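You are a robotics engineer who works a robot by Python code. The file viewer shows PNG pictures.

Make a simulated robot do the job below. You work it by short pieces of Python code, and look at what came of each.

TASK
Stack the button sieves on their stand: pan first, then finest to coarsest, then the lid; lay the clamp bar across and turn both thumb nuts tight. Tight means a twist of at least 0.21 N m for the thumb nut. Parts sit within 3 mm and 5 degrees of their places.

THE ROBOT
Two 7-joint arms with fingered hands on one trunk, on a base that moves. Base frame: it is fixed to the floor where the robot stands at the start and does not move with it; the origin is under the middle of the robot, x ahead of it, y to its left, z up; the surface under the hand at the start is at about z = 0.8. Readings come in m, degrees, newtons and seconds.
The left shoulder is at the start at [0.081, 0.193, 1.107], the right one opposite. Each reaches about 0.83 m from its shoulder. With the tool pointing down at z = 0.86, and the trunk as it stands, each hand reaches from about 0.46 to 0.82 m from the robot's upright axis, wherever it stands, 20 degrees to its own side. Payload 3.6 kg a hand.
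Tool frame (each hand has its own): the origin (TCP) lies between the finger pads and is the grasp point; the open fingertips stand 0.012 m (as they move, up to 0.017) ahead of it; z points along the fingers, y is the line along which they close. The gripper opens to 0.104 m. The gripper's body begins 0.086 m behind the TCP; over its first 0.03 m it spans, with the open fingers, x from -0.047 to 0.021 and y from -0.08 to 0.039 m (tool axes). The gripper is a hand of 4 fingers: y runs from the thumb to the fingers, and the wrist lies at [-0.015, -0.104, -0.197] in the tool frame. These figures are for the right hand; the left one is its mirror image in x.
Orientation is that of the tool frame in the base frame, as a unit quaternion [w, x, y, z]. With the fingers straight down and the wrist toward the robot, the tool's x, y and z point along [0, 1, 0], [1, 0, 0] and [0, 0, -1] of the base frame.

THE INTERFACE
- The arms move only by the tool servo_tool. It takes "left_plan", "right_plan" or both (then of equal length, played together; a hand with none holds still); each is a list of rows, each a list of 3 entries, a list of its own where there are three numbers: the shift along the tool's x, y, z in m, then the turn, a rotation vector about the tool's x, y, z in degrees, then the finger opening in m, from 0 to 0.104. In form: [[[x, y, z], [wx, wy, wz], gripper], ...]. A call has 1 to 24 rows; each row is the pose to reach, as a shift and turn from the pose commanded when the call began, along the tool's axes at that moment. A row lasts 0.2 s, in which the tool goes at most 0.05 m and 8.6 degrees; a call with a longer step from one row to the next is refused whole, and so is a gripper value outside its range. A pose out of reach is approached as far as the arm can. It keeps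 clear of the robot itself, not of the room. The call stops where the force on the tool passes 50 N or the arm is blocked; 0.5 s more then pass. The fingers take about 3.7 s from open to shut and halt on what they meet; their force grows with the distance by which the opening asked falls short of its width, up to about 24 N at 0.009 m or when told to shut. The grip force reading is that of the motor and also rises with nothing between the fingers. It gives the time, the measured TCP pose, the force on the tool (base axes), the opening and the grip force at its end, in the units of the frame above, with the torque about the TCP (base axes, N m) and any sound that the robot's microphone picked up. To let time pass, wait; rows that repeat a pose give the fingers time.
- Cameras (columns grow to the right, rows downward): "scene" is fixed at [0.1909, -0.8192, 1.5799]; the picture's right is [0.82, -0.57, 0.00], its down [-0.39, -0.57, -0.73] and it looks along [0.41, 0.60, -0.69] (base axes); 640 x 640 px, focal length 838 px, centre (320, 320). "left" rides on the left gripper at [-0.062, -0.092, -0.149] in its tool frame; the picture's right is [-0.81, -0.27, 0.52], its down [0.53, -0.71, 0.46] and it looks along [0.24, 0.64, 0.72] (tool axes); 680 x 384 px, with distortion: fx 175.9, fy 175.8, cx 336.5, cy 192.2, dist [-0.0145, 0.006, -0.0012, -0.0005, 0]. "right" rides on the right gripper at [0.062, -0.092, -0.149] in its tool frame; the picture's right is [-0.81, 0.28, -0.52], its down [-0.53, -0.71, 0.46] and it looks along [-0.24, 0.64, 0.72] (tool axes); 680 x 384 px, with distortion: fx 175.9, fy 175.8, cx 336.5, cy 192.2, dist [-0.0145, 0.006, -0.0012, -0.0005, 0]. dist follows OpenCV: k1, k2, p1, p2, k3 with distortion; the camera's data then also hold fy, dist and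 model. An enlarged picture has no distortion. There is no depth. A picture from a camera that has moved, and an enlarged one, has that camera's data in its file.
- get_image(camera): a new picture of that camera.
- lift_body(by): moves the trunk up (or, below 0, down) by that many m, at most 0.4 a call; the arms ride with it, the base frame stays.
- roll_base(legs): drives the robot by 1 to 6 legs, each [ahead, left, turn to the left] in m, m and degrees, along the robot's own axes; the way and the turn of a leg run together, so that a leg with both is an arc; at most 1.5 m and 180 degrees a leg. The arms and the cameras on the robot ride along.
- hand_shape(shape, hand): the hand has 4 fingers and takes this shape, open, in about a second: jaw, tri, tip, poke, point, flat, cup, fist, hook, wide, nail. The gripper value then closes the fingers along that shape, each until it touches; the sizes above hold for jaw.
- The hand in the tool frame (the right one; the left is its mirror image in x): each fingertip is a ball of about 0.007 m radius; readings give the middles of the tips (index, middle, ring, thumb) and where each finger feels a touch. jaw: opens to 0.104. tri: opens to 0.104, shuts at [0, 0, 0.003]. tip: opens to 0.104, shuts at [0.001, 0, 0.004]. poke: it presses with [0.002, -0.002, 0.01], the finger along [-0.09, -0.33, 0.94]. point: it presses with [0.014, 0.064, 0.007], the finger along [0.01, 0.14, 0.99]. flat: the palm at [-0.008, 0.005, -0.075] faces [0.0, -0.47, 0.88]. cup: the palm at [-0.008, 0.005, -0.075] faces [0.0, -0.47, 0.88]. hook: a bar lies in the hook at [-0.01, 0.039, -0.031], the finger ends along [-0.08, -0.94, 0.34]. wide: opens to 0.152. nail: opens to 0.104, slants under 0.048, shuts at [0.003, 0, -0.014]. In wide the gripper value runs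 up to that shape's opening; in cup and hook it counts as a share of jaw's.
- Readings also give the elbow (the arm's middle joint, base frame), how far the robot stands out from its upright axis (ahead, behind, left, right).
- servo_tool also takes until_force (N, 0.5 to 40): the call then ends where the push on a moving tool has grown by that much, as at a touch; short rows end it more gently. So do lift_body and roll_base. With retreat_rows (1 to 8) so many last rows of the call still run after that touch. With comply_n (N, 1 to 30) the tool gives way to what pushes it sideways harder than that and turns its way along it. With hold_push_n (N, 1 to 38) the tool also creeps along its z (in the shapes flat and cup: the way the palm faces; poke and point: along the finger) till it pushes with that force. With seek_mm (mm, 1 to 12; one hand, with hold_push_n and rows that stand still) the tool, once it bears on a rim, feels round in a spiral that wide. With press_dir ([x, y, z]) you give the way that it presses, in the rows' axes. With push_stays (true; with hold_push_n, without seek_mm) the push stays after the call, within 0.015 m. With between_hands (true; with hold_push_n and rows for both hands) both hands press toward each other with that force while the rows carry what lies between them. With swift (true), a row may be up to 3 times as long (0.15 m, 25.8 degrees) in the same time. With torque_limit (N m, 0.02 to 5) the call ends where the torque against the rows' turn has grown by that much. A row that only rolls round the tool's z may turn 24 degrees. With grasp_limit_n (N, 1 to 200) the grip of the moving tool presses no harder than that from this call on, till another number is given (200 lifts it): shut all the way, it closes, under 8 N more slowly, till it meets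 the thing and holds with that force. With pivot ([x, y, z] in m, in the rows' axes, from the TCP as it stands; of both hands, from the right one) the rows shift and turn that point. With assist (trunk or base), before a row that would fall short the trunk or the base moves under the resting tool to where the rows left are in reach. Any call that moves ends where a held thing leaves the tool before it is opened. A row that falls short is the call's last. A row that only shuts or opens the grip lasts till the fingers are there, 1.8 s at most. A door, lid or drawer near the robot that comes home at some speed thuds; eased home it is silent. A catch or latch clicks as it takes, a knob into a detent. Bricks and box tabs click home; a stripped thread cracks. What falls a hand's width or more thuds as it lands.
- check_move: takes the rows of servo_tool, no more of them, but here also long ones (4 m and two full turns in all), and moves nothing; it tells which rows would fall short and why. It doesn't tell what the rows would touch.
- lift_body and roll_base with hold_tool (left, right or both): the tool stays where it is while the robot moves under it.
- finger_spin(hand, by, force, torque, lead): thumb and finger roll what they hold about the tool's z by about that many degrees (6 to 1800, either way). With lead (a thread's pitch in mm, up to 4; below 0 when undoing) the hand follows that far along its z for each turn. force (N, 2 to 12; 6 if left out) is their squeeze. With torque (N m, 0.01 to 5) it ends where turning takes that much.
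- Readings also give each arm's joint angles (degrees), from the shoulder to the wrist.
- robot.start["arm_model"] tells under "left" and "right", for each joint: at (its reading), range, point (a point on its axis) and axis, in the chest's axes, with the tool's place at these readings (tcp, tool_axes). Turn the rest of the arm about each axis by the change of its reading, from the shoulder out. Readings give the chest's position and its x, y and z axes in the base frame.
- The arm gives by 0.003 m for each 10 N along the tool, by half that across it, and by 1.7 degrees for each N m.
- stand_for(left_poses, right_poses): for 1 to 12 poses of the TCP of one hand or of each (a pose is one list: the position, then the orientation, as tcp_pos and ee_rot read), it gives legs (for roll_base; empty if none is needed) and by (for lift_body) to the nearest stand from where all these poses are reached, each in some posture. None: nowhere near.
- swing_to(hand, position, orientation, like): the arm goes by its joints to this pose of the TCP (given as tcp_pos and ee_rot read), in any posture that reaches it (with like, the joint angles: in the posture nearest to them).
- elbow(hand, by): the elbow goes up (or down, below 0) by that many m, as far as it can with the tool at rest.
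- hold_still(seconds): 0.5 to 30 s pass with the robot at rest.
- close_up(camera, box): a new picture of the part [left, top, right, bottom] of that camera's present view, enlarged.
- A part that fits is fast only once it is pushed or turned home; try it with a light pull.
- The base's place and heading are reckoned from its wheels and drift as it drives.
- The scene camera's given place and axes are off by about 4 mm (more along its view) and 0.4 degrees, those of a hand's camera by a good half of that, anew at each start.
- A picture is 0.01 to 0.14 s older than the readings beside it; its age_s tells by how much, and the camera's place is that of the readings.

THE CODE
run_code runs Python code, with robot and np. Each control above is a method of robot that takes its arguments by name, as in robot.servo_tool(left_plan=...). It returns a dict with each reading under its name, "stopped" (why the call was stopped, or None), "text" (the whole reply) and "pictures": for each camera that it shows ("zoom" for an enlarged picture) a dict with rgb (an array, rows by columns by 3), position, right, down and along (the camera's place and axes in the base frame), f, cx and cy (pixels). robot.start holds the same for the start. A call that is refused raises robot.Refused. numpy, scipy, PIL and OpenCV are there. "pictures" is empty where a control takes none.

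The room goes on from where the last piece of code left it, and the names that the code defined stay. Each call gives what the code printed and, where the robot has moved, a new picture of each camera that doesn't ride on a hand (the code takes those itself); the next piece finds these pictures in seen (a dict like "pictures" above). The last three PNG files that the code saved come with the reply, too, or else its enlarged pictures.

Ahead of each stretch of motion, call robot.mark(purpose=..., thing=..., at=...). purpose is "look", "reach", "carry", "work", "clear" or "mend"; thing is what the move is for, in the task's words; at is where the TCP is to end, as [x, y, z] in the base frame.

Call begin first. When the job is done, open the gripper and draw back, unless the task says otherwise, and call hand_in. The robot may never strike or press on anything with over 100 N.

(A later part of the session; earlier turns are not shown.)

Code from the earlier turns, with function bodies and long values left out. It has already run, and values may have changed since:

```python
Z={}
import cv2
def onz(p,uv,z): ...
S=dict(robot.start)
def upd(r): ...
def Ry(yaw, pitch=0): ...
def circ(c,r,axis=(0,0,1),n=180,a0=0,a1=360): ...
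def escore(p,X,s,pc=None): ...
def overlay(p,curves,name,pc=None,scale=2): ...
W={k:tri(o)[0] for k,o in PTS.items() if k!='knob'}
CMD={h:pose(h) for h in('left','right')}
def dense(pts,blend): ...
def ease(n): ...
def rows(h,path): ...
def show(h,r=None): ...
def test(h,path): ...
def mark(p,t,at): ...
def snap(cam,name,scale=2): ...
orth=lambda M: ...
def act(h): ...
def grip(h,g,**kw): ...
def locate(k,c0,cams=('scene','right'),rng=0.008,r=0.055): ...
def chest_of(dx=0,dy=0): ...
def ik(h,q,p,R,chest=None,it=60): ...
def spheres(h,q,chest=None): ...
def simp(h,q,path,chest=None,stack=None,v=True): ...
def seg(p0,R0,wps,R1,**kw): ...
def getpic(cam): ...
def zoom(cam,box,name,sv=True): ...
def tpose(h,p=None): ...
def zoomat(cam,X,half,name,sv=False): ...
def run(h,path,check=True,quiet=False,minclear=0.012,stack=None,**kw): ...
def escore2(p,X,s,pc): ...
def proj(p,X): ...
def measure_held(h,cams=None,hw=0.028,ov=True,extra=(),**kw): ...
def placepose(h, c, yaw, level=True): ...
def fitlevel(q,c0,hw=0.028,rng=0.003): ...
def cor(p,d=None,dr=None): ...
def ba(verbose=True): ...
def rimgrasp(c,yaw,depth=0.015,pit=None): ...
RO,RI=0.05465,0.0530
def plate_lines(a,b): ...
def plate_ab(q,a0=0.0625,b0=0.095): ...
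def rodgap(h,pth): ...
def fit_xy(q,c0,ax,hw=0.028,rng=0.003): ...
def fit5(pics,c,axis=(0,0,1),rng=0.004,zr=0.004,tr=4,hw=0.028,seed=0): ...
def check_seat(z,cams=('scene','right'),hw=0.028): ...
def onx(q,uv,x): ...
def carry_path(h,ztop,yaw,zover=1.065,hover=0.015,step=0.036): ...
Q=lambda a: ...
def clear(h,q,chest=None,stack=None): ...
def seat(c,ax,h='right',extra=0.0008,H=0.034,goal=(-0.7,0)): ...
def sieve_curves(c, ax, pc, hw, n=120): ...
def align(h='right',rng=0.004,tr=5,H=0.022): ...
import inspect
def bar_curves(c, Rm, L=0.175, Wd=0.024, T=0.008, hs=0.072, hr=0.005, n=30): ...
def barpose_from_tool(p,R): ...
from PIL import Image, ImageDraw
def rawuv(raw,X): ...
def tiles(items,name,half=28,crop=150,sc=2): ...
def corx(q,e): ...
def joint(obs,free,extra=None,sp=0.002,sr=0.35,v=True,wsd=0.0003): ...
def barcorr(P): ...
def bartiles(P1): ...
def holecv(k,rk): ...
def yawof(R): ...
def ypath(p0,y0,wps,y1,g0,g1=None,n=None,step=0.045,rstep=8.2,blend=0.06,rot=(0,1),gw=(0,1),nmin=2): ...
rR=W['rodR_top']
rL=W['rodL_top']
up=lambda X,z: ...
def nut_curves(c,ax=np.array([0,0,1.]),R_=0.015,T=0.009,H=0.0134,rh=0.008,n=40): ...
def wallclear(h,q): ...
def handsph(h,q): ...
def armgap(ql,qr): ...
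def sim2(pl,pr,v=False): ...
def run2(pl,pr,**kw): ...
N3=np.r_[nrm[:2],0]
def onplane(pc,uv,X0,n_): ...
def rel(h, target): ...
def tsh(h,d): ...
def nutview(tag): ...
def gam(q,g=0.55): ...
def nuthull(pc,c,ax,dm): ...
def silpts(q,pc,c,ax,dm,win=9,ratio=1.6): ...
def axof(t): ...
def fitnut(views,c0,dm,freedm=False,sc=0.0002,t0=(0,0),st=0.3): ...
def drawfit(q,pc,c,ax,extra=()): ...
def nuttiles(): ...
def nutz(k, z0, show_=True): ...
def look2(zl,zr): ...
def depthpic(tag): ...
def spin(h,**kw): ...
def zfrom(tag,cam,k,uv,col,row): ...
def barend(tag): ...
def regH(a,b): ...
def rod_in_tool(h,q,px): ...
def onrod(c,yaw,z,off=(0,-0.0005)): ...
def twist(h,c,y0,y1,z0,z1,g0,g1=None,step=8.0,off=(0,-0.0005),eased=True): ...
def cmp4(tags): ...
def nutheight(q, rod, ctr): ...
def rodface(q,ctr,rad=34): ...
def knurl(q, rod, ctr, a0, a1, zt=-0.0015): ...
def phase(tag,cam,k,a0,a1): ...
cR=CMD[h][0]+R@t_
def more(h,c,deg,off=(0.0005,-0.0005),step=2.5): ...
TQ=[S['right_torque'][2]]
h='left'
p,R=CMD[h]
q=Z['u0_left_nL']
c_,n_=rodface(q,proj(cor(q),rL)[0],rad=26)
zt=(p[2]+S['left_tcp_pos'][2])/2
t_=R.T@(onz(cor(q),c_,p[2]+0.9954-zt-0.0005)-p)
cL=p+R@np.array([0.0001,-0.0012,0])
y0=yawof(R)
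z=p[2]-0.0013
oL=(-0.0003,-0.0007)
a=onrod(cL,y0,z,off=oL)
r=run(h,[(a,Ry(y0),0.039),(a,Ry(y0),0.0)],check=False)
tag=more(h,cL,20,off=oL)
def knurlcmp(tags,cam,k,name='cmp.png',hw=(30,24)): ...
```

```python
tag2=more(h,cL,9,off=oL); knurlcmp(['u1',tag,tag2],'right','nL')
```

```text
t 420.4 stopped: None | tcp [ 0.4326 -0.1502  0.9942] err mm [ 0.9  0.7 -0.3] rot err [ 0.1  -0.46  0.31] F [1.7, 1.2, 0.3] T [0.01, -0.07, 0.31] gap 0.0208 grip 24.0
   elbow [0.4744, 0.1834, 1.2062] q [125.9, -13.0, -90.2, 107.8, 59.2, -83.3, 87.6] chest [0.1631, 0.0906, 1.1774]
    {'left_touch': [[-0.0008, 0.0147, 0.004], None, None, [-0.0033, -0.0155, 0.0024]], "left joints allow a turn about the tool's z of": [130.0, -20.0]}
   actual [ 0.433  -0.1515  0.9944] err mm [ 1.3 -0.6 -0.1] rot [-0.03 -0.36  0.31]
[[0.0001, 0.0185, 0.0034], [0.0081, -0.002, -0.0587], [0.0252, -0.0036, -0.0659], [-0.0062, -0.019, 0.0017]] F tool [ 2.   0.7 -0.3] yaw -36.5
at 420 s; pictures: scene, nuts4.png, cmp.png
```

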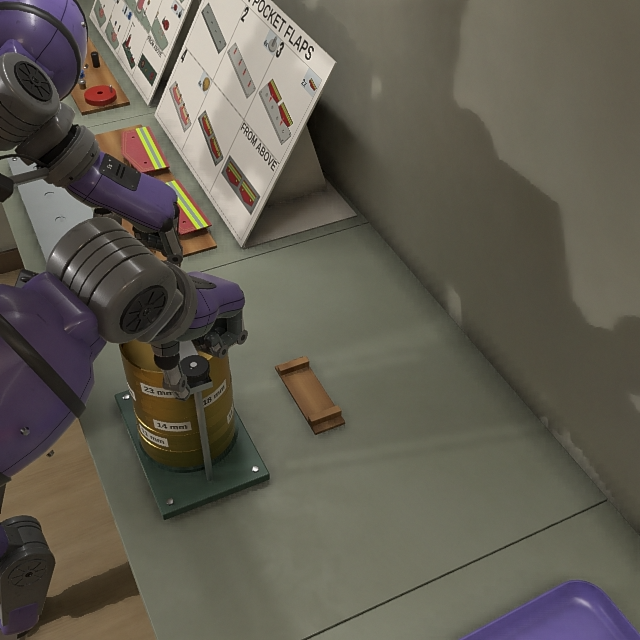

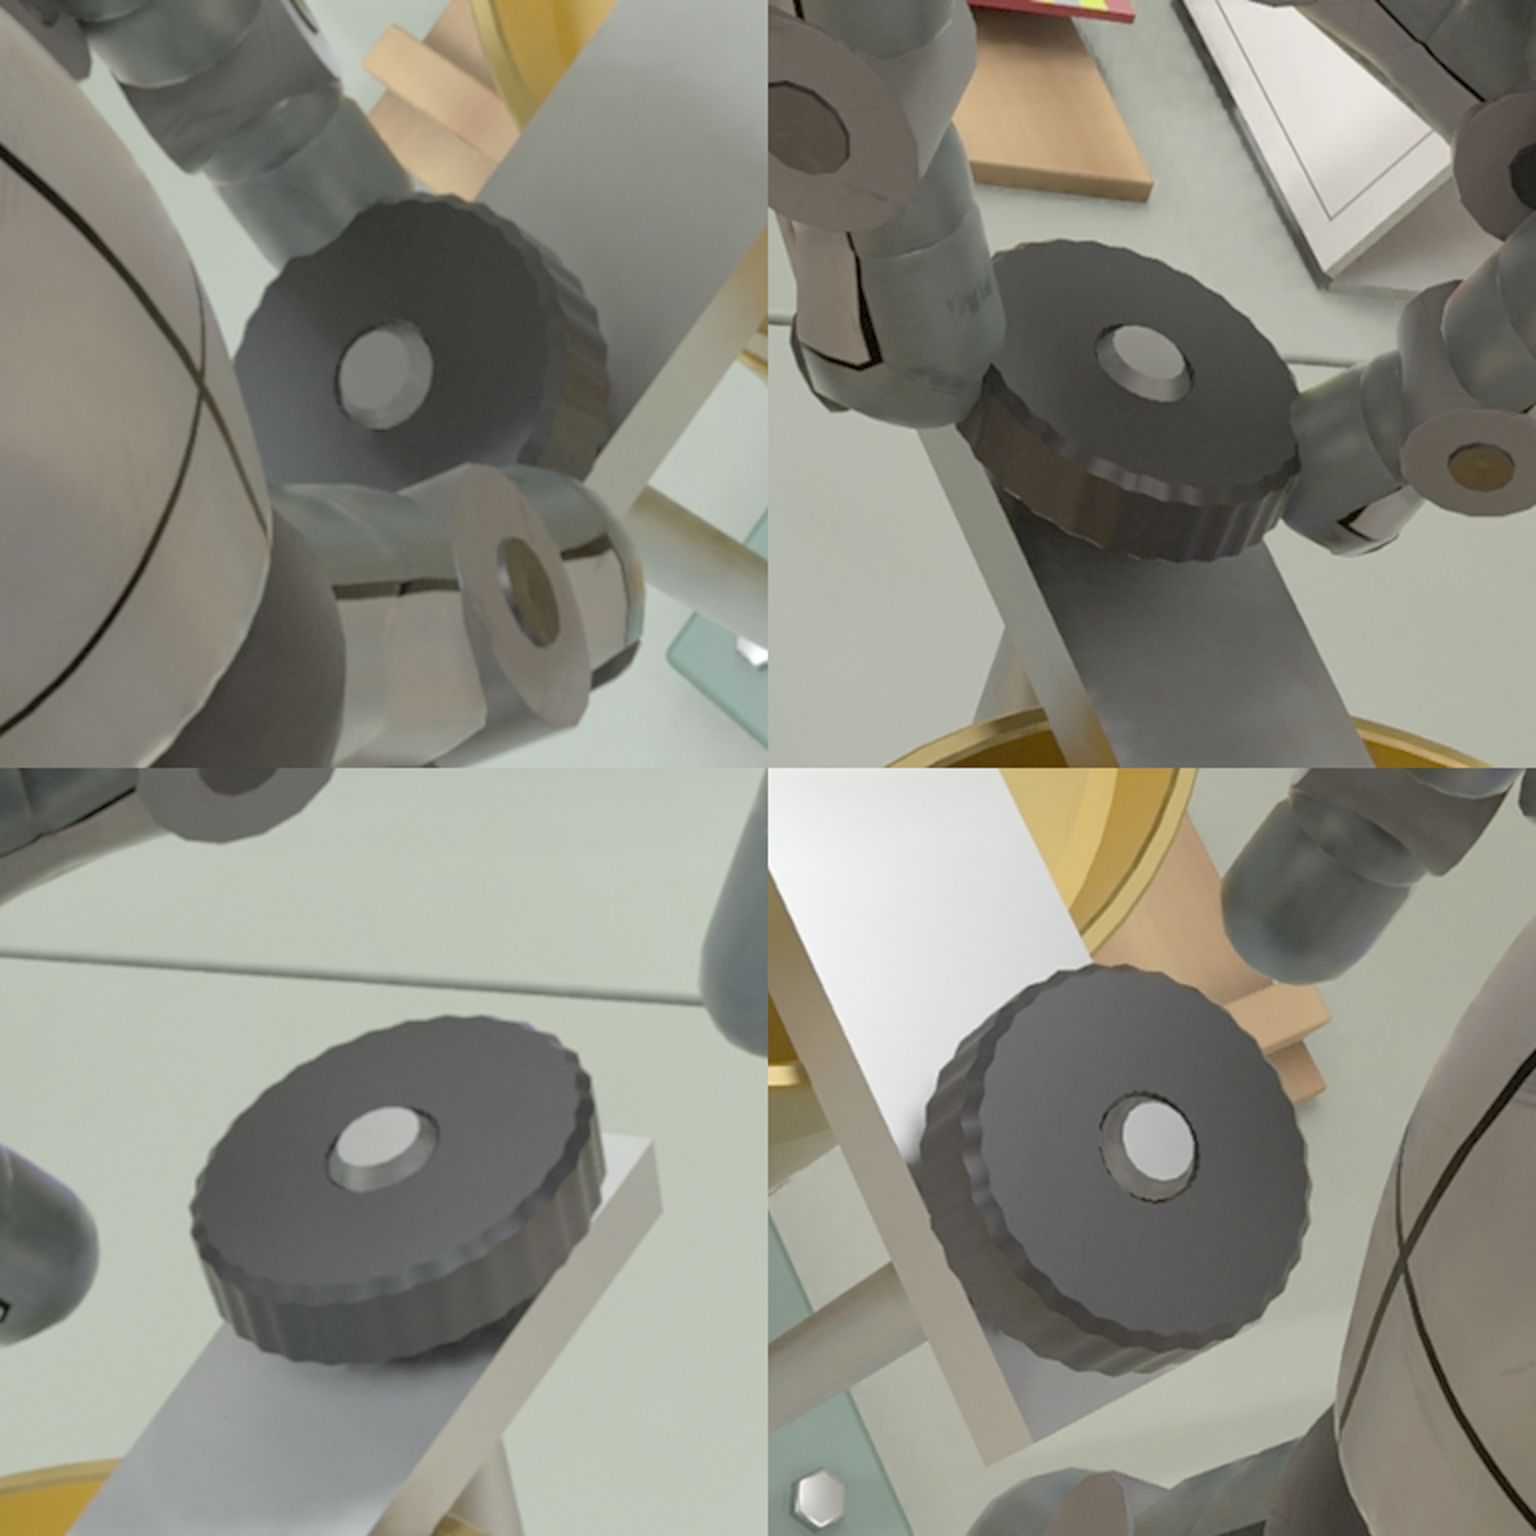

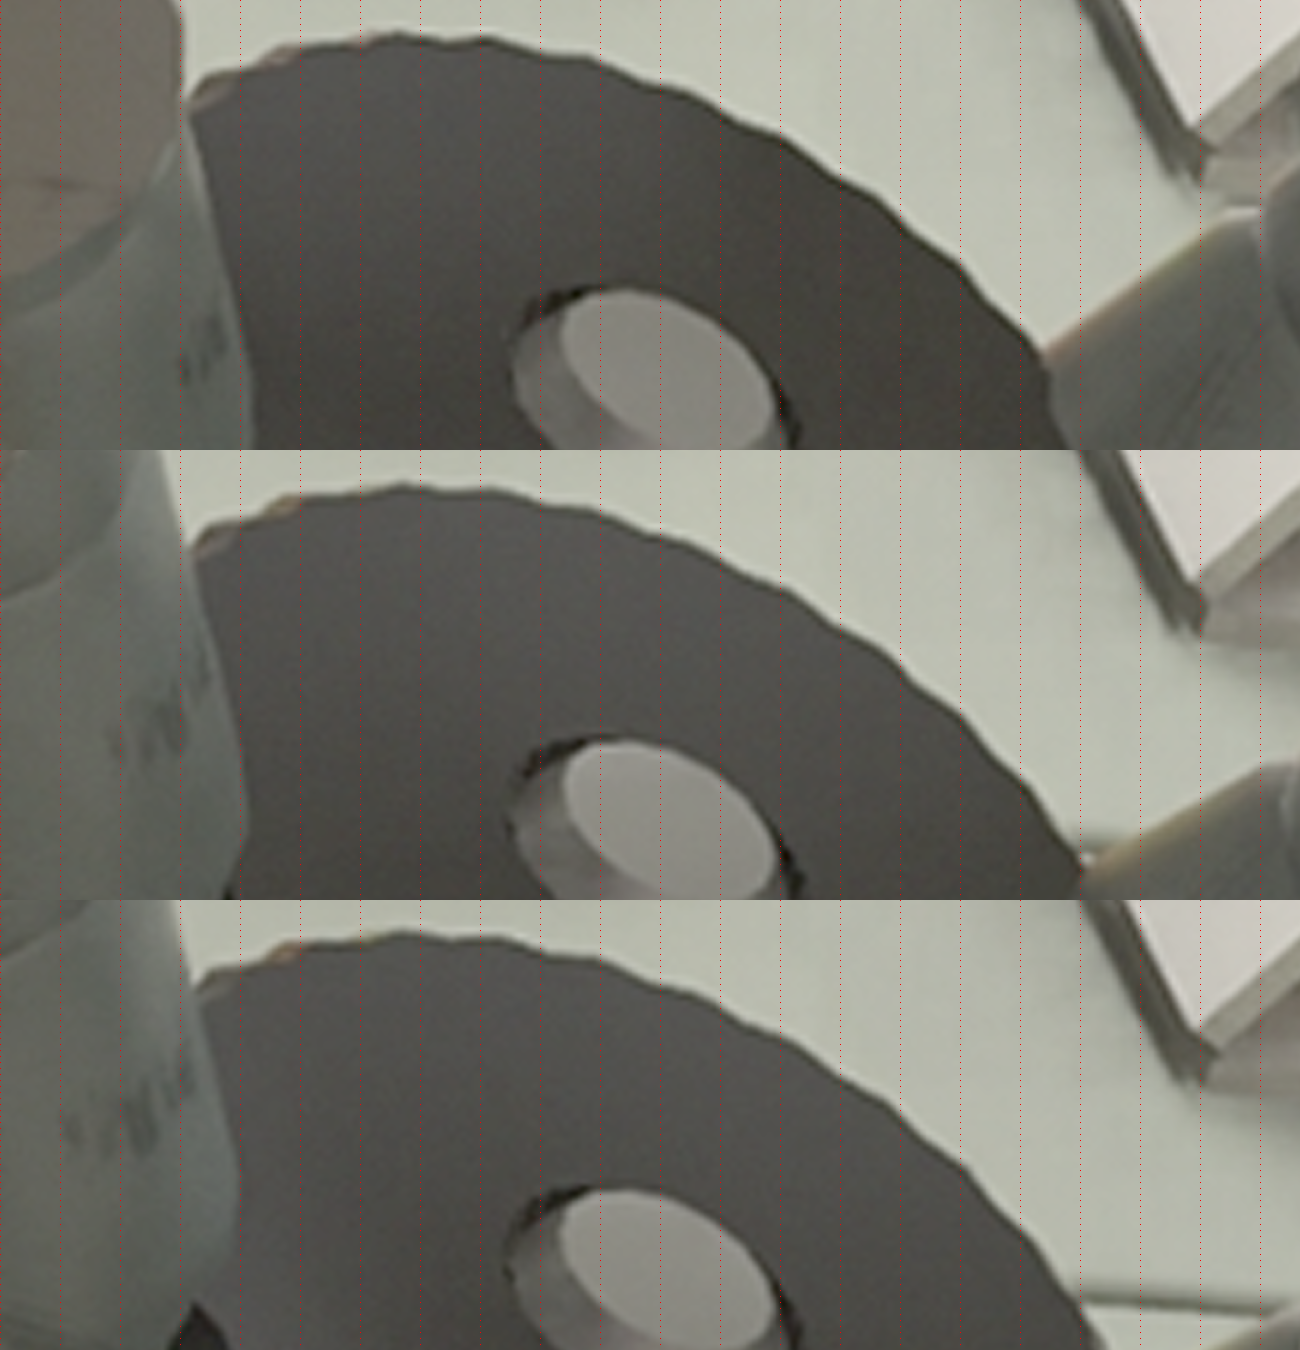

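```python
mark('clear','thumb nuts',[0.47,-0.06,1.09])
r=grip('left',0.046)
items=[('left','bolt_nl',W['bolt_nl']),('left','bolt_nr',W['bolt_nr']),('left','rodL_top',W['rodL_top']),('left','rodR_top',W['rodR_top']),
('right','bolt_nr',W['bolt_nr']),('right','bolt_nl',W['bolt_nl']),('right','rodL_top',W['rodL_top']),('right','rodR_top',W['rodR_top']),
('left','cRn',W['cRn']),('right','cRn',W['cRn']),('left','cLn',W['cLn']),('right','cLn',W['cLn'])]
bk,TL=tiles(items,'tl1')
```

```text
t 421.8 stopped: None | tcp [ 0.4304 -0.1516  0.995 ] err mm [-1.3 -0.7  0.5] rot err [ 0.1 -0.2 -0.3] F [-0.1, 0.1, -0.9] T [-0.01, -0.01, 0.02] gap 0.0469 grip 0.0
   elbow [0.4726, 0.1893, 1.2052] q [125.8, -12.8, -90.2, 107.9, 59.3, -82.9, 87.2] chest [0.1628, 0.0906, 1.1774]
    {'left_mean force': [0.79, 0.32, -0.3], 'right_mean force': [-0.13, 0.0, -0.11], "left joints allow a turn about the tool's z of": [130.0, -20.0]}
   actual [ 0.4321 -0.1517  0.9954] err mm [ 0.4 -0.8  0.8] rot [ 0.04 -0.15 -0.43]
at 422 s; pictures: scene, tl1.png
```

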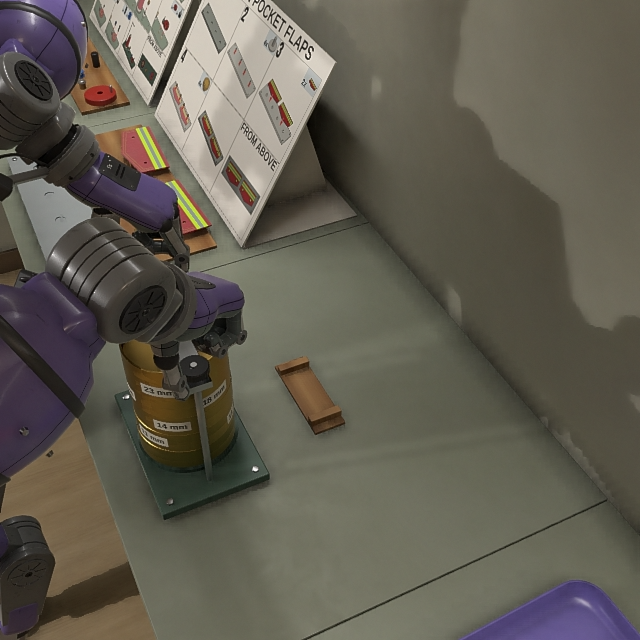

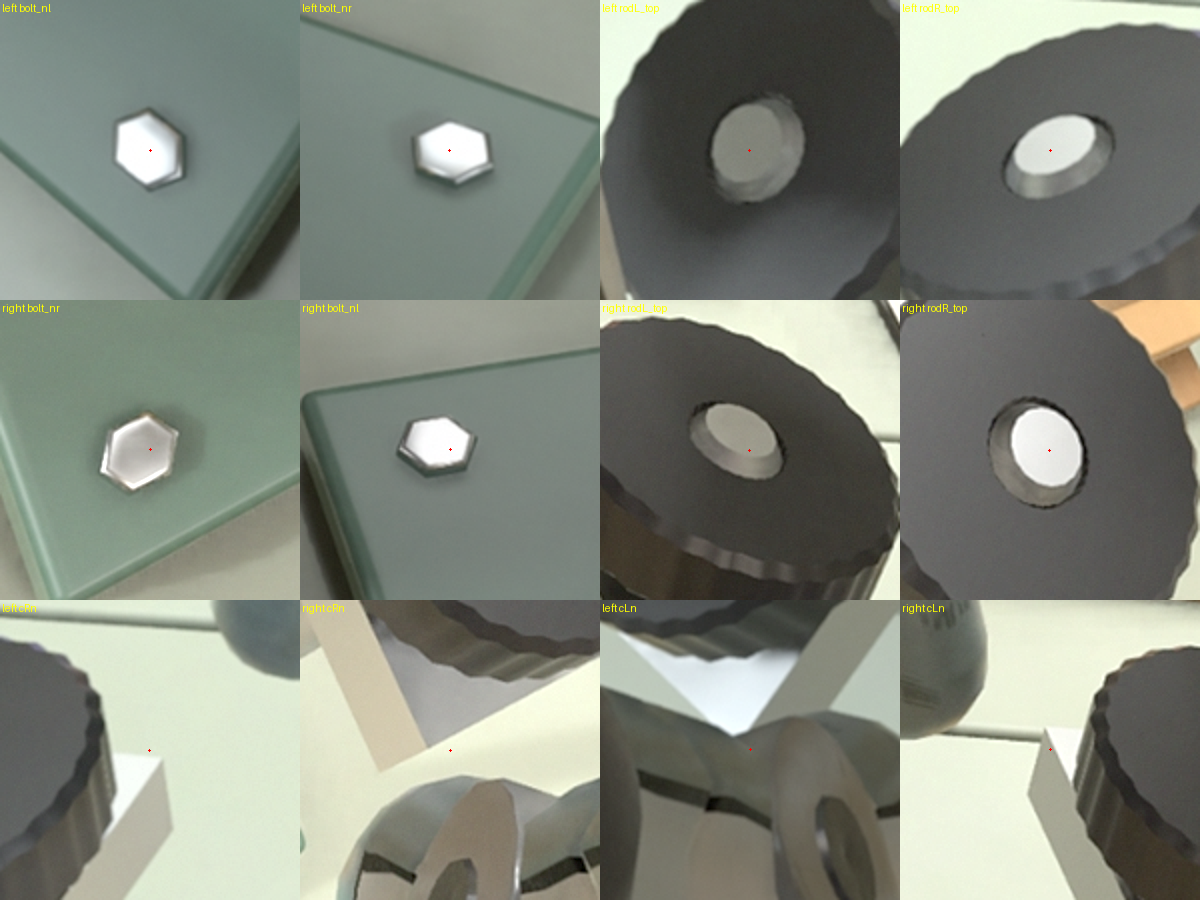

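```python
ob=[(c,k,bk(c,k,uv)) for c,k,uv in(('left','bolt_nl',(148,147)),('left','bolt_nr',(452,150)),('left','rodL_top',(746.5,143.5)),('left','rodR_top',(1055.5,145)),('right','bolt_nr',(141,451)),('right','bolt_nl',(438,443)),('right','rodL_top',(741,430)),('right','rodR_top',(1047,447)),('left','cRn',(162.5,759)),('right','cRn',(427,747)),('right','cLn',(1044,727.5)),('left','cLn',(738,742)))]
E,P=joint(ob,{'cLn':W['cLn'],'cRn':W['cRn']},wsd=0.00015,extra=lambda P,E:[(np.linalg.norm(P['cLn']-P['cRn'])-0.1758)/0.0002])
CM=(W['rodL_top']+W['rodR_top'])/2; print('bar centre off',((P['cLn']+P['cRn'])/2+0.012*N3-up(CM,0.9818))*1000)
pics=[zoomat(c,up(CM,0.96),0.075,'fin_'+c) for c in('left','right','scene')]; pcs=[corx(q,E.get(q['cam'])) for q in pics]
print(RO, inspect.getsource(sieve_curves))
for q,pc in zip(pics,pcs):
    best=max(((sum(w*escore2(q,X,1.0,pc) for X,w in sieve_curves(up(CM,0.9738)+[dx,dy,0],np.array([0,0,1.]),pc,0.028,120)),dx,dy) for dx in np.arange(-0.004,0.0041,0.00025) for dy in np.arange(-0.004,0.0041,0.00025)))
    print(q['cam'],round(best[0],2),np.round(np.array(best[1:])*1000,2))
    az=np.degrees(np.arctan2(*(pc['position']-CM)[[1,0]]))
    a=np.radians(np.linspace(az-85,az+85,50)); ring=lambda z:up(CM,z)+RO*np.c_[np.cos(a),np.sin(a),0*a]
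    overlay(q,[circ(up(CM,0.9738),RO,n=120),np.vstack([ring(z) for z in(0.846,0.874,0.902,0.930,0.958)])],'o_%s.png'%q['cam'],pc=pc)
```

```text
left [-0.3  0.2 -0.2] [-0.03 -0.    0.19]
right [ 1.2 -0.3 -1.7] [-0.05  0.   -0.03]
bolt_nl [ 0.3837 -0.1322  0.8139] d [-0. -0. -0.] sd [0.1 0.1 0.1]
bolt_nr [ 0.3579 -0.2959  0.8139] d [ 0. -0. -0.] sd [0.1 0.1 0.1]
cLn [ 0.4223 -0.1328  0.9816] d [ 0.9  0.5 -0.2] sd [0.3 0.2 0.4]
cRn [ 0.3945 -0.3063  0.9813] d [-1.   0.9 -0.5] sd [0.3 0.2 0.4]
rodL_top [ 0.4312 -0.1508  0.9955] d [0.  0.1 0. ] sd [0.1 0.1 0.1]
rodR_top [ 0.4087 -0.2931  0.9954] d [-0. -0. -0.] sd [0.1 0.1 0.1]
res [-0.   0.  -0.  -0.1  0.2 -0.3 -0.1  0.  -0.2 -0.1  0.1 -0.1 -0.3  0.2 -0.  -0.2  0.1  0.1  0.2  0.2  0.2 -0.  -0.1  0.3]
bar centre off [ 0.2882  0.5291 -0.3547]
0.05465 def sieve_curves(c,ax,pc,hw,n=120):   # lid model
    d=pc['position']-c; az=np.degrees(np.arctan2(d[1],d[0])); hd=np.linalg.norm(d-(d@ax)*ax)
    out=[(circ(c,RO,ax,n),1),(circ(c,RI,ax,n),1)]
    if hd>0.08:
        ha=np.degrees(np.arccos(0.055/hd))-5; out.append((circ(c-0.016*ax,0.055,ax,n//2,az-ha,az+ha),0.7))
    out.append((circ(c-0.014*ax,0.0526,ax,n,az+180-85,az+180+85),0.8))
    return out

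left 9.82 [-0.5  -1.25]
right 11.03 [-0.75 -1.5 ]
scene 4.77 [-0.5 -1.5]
at 422 s; pictures: o_left.png, o_right.png, o_scene.png
```

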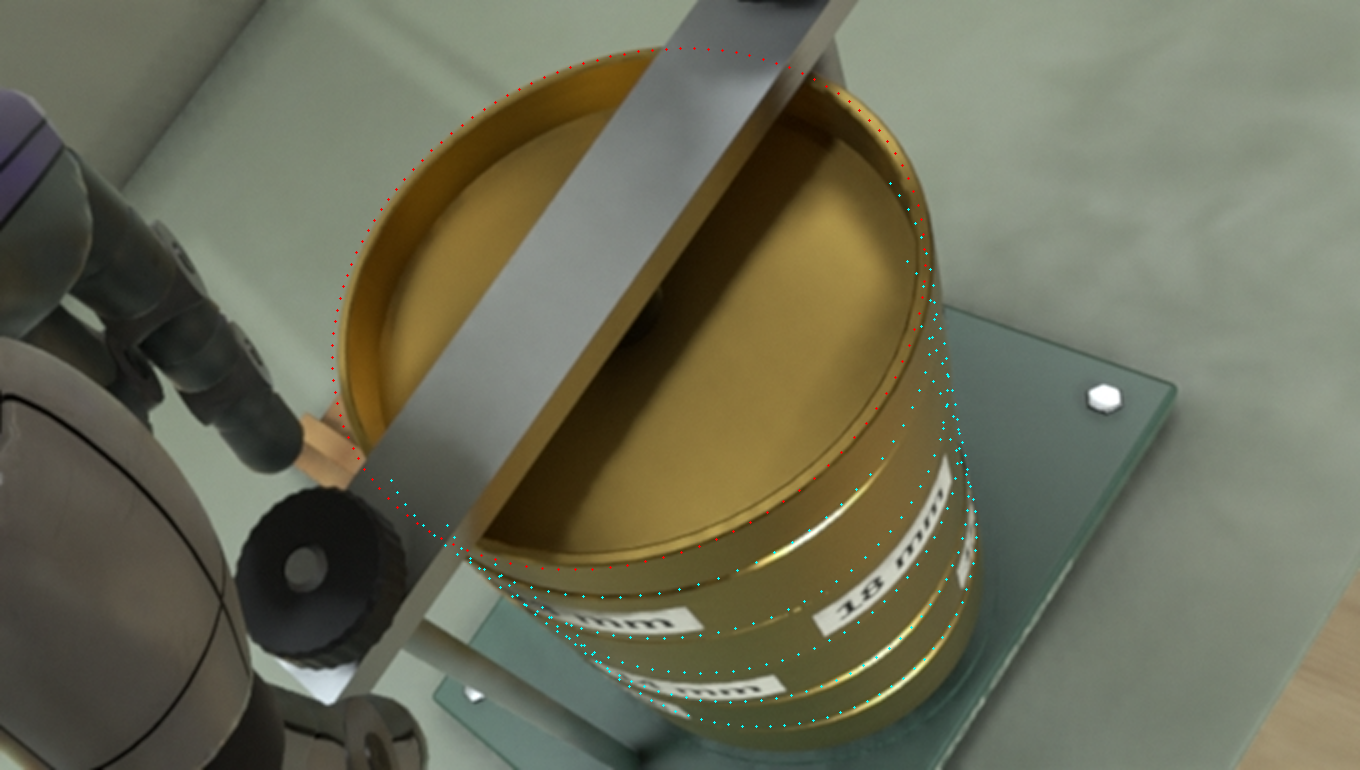

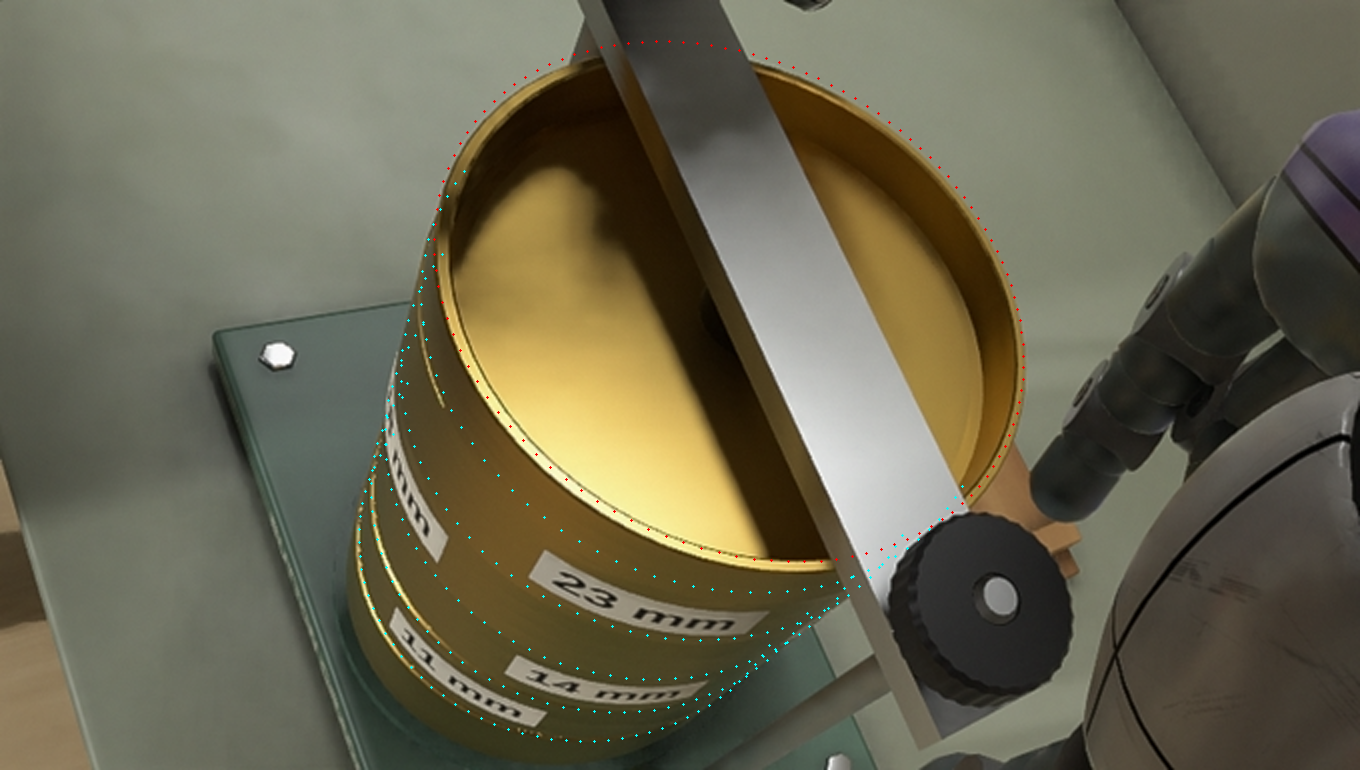

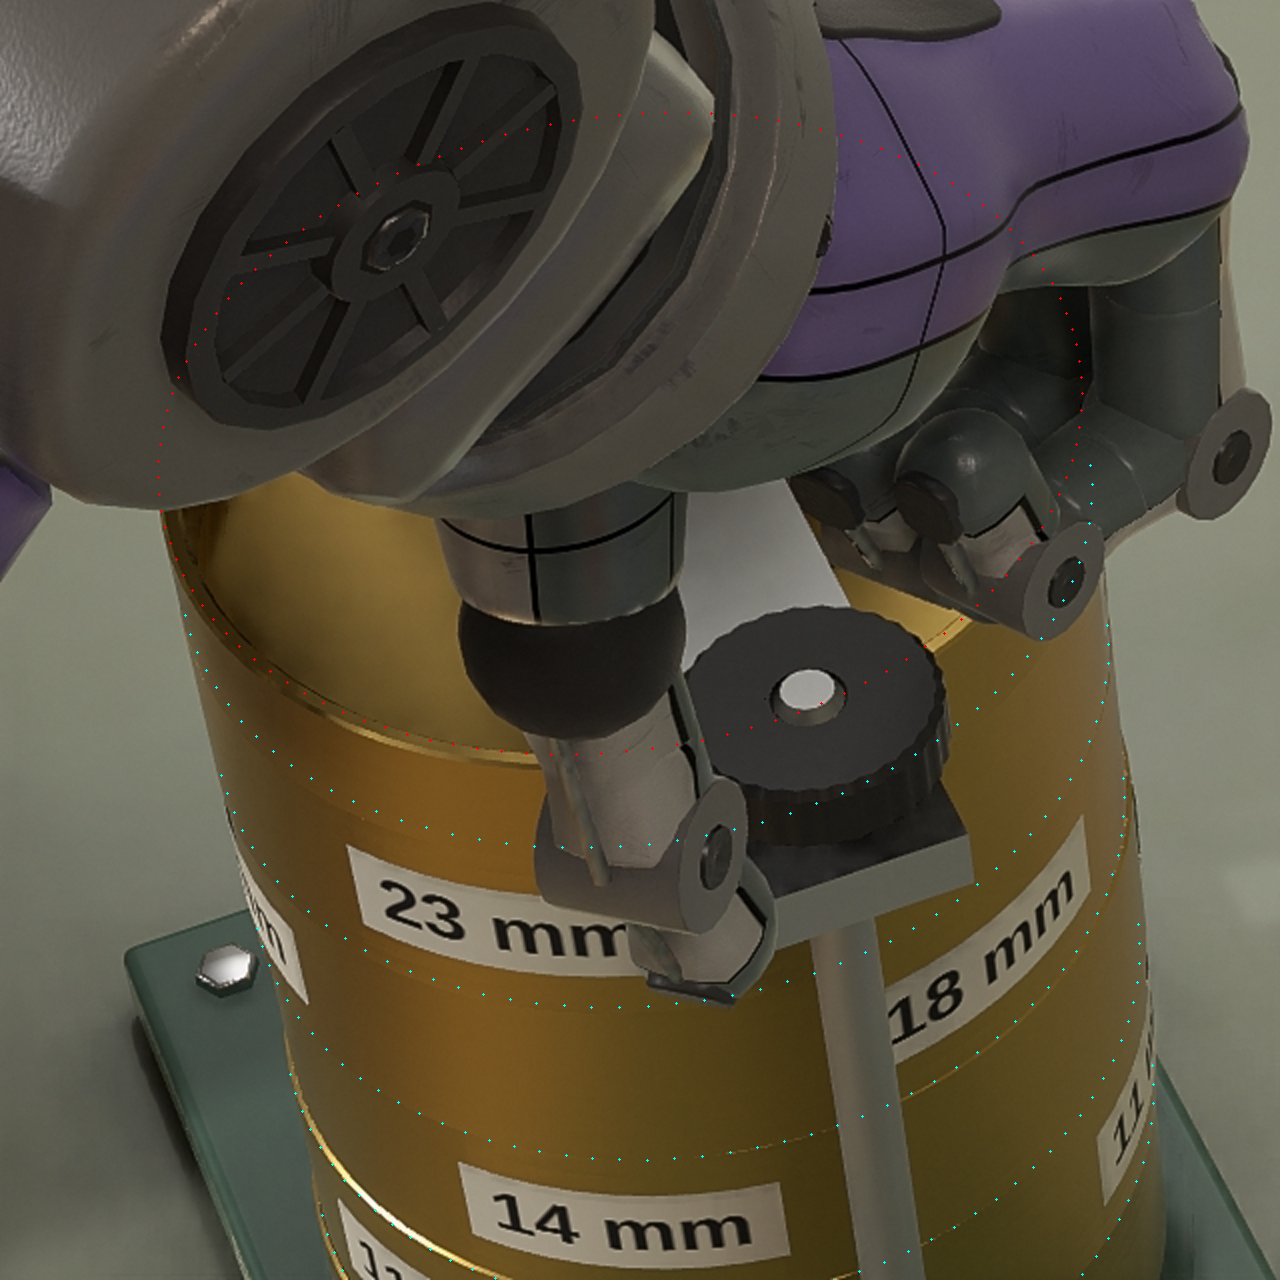

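```python
mark('clear','thumb nuts',[0.51,-0.42,1.12])
a=CMD['left'][0]; b=CMD['right'][0]
pr=ypath(b,yawof(CMD['right'][1]),[b+[0,0,0.06],[0.51,-0.42,1.12]],20,0.046,0.08,rot=(0.3,1),gw=(0.2,1),blend=0.04,nmin=8)
pl=ypath(a,yawof(CMD['left'][1]),[a+[0,0,0.06],[0.50,-0.02,1.12]],-30,0.046,0.08,rot=(0.3,1),gw=(0.2,1),blend=0.04,n=len(pr))
t=sim2(pl,pr)
if t.startswith('every row'):
    r=run2(pl,pr)
    q=zoomat('scene',up(CM,0.92),0.125,'final',sv=True)
    Image.fromarray(np.hstack([robot.start['pictures']['scene']['rgb'],getpic('scene')['rgb']])).save('start_end.png')
    q=zoomat('right',up(CM,0.94),0.11,'final_r',sv=True)
```

```text
armgap wall clL clR errL errR [ 0.073  0.266  0.091  0.09  -0.    -0.   ] [133.  12. -74. 116.  76. -90.  74.] [141.  97. -82.  91. 103. -87. -22.]
every row is in reach
left fingertips at the last pose, as now bent (base frame): [[0.525, -0.035, 1.117], [0.5, -0.011, 1.169], [0.506, 0.005, 1.177], [0.472, -0.005, 1.118]]
right fingertips at the last pose, as now bent (base frame): [[0.536, -0.41, 1.117], [0.507, -0.43, 1.169], [0.51, -0.446, 1.176], [0.478, -0.431, 1.118]]
t 423.9 stopped: None | tcp [ 0.5004 -0.0187  1.1206] err mm [0.4 1.3 0.6] rot err [ 0.21 -0.14  0.  ] F [0.5, -0.8, 0.2] T [-0.03, 0.03, 0.01] gap 0.0831 grip 0.1
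   elbow [0.4597, 0.3339, 1.3031] q [144.3, 14.0, -83.8, 116.0, 82.2, -79.7, 76.3] chest [0.1628, 0.0916, 1.1756]
    {"left joints allow a turn about the tool's z of": [170.0, -130.0], "right joints allow a turn about the tool's z of": [90.0, -60.0]}
   actual [ 0.5005 -0.0199  1.12  ] err mm [ 0.5  0.1 -0. ] rot [ 0.1  -0.09 -0.21]
t 423.9 stopped: None | tcp [ 0.5073 -0.4206  1.1209] err mm [-2.7 -0.6  0.9] rot err [ 0.2   0.28 -0.21] F [-0.6, 0.5, 0.0] T [0.02, 0.01, 0.0] gap 0.08 grip 0.0
   elbow [0.173, -0.4153, 1.1696] q [139.7, 96.9, -79.6, 91.3, 103.3, -87.9, -21.7] chest [0.1628, 0.0916, 1.1756]
    {"left joints allow a turn about the tool's z of": [170.0, -130.0], "right joints allow a turn about the tool's z of": [90.0, -60.0]}
   actual [ 0.507  -0.4224  1.1201] err mm [-3.  -2.4  0.1] rot [ 0.06  0.33 -0.05]
at 424 s; pictures: scene, final.png, start_end.png, final_r.png
```

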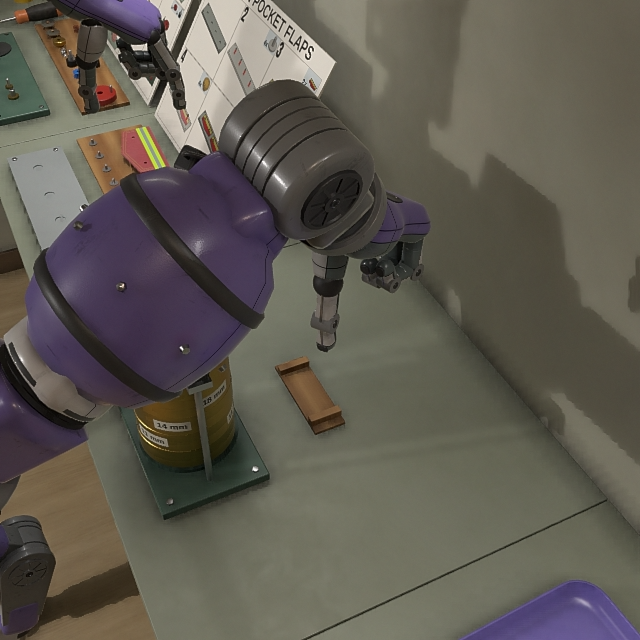

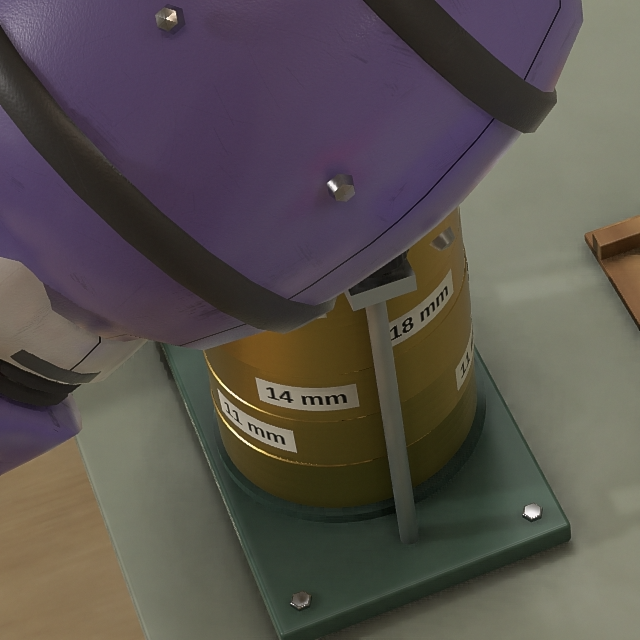

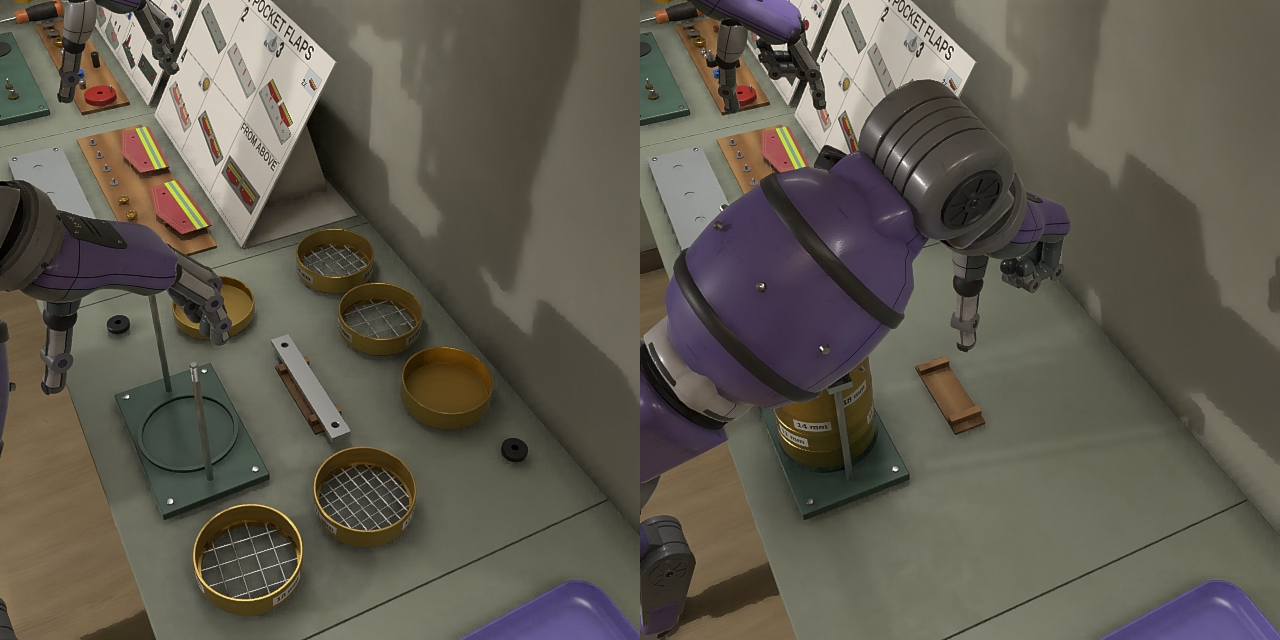

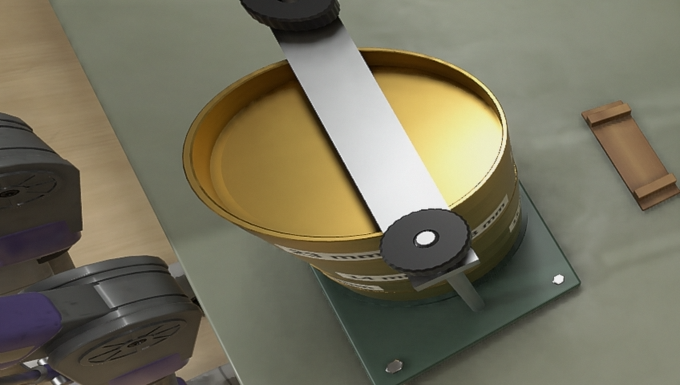

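Request:
hand_in()

```text
Handed in.
```

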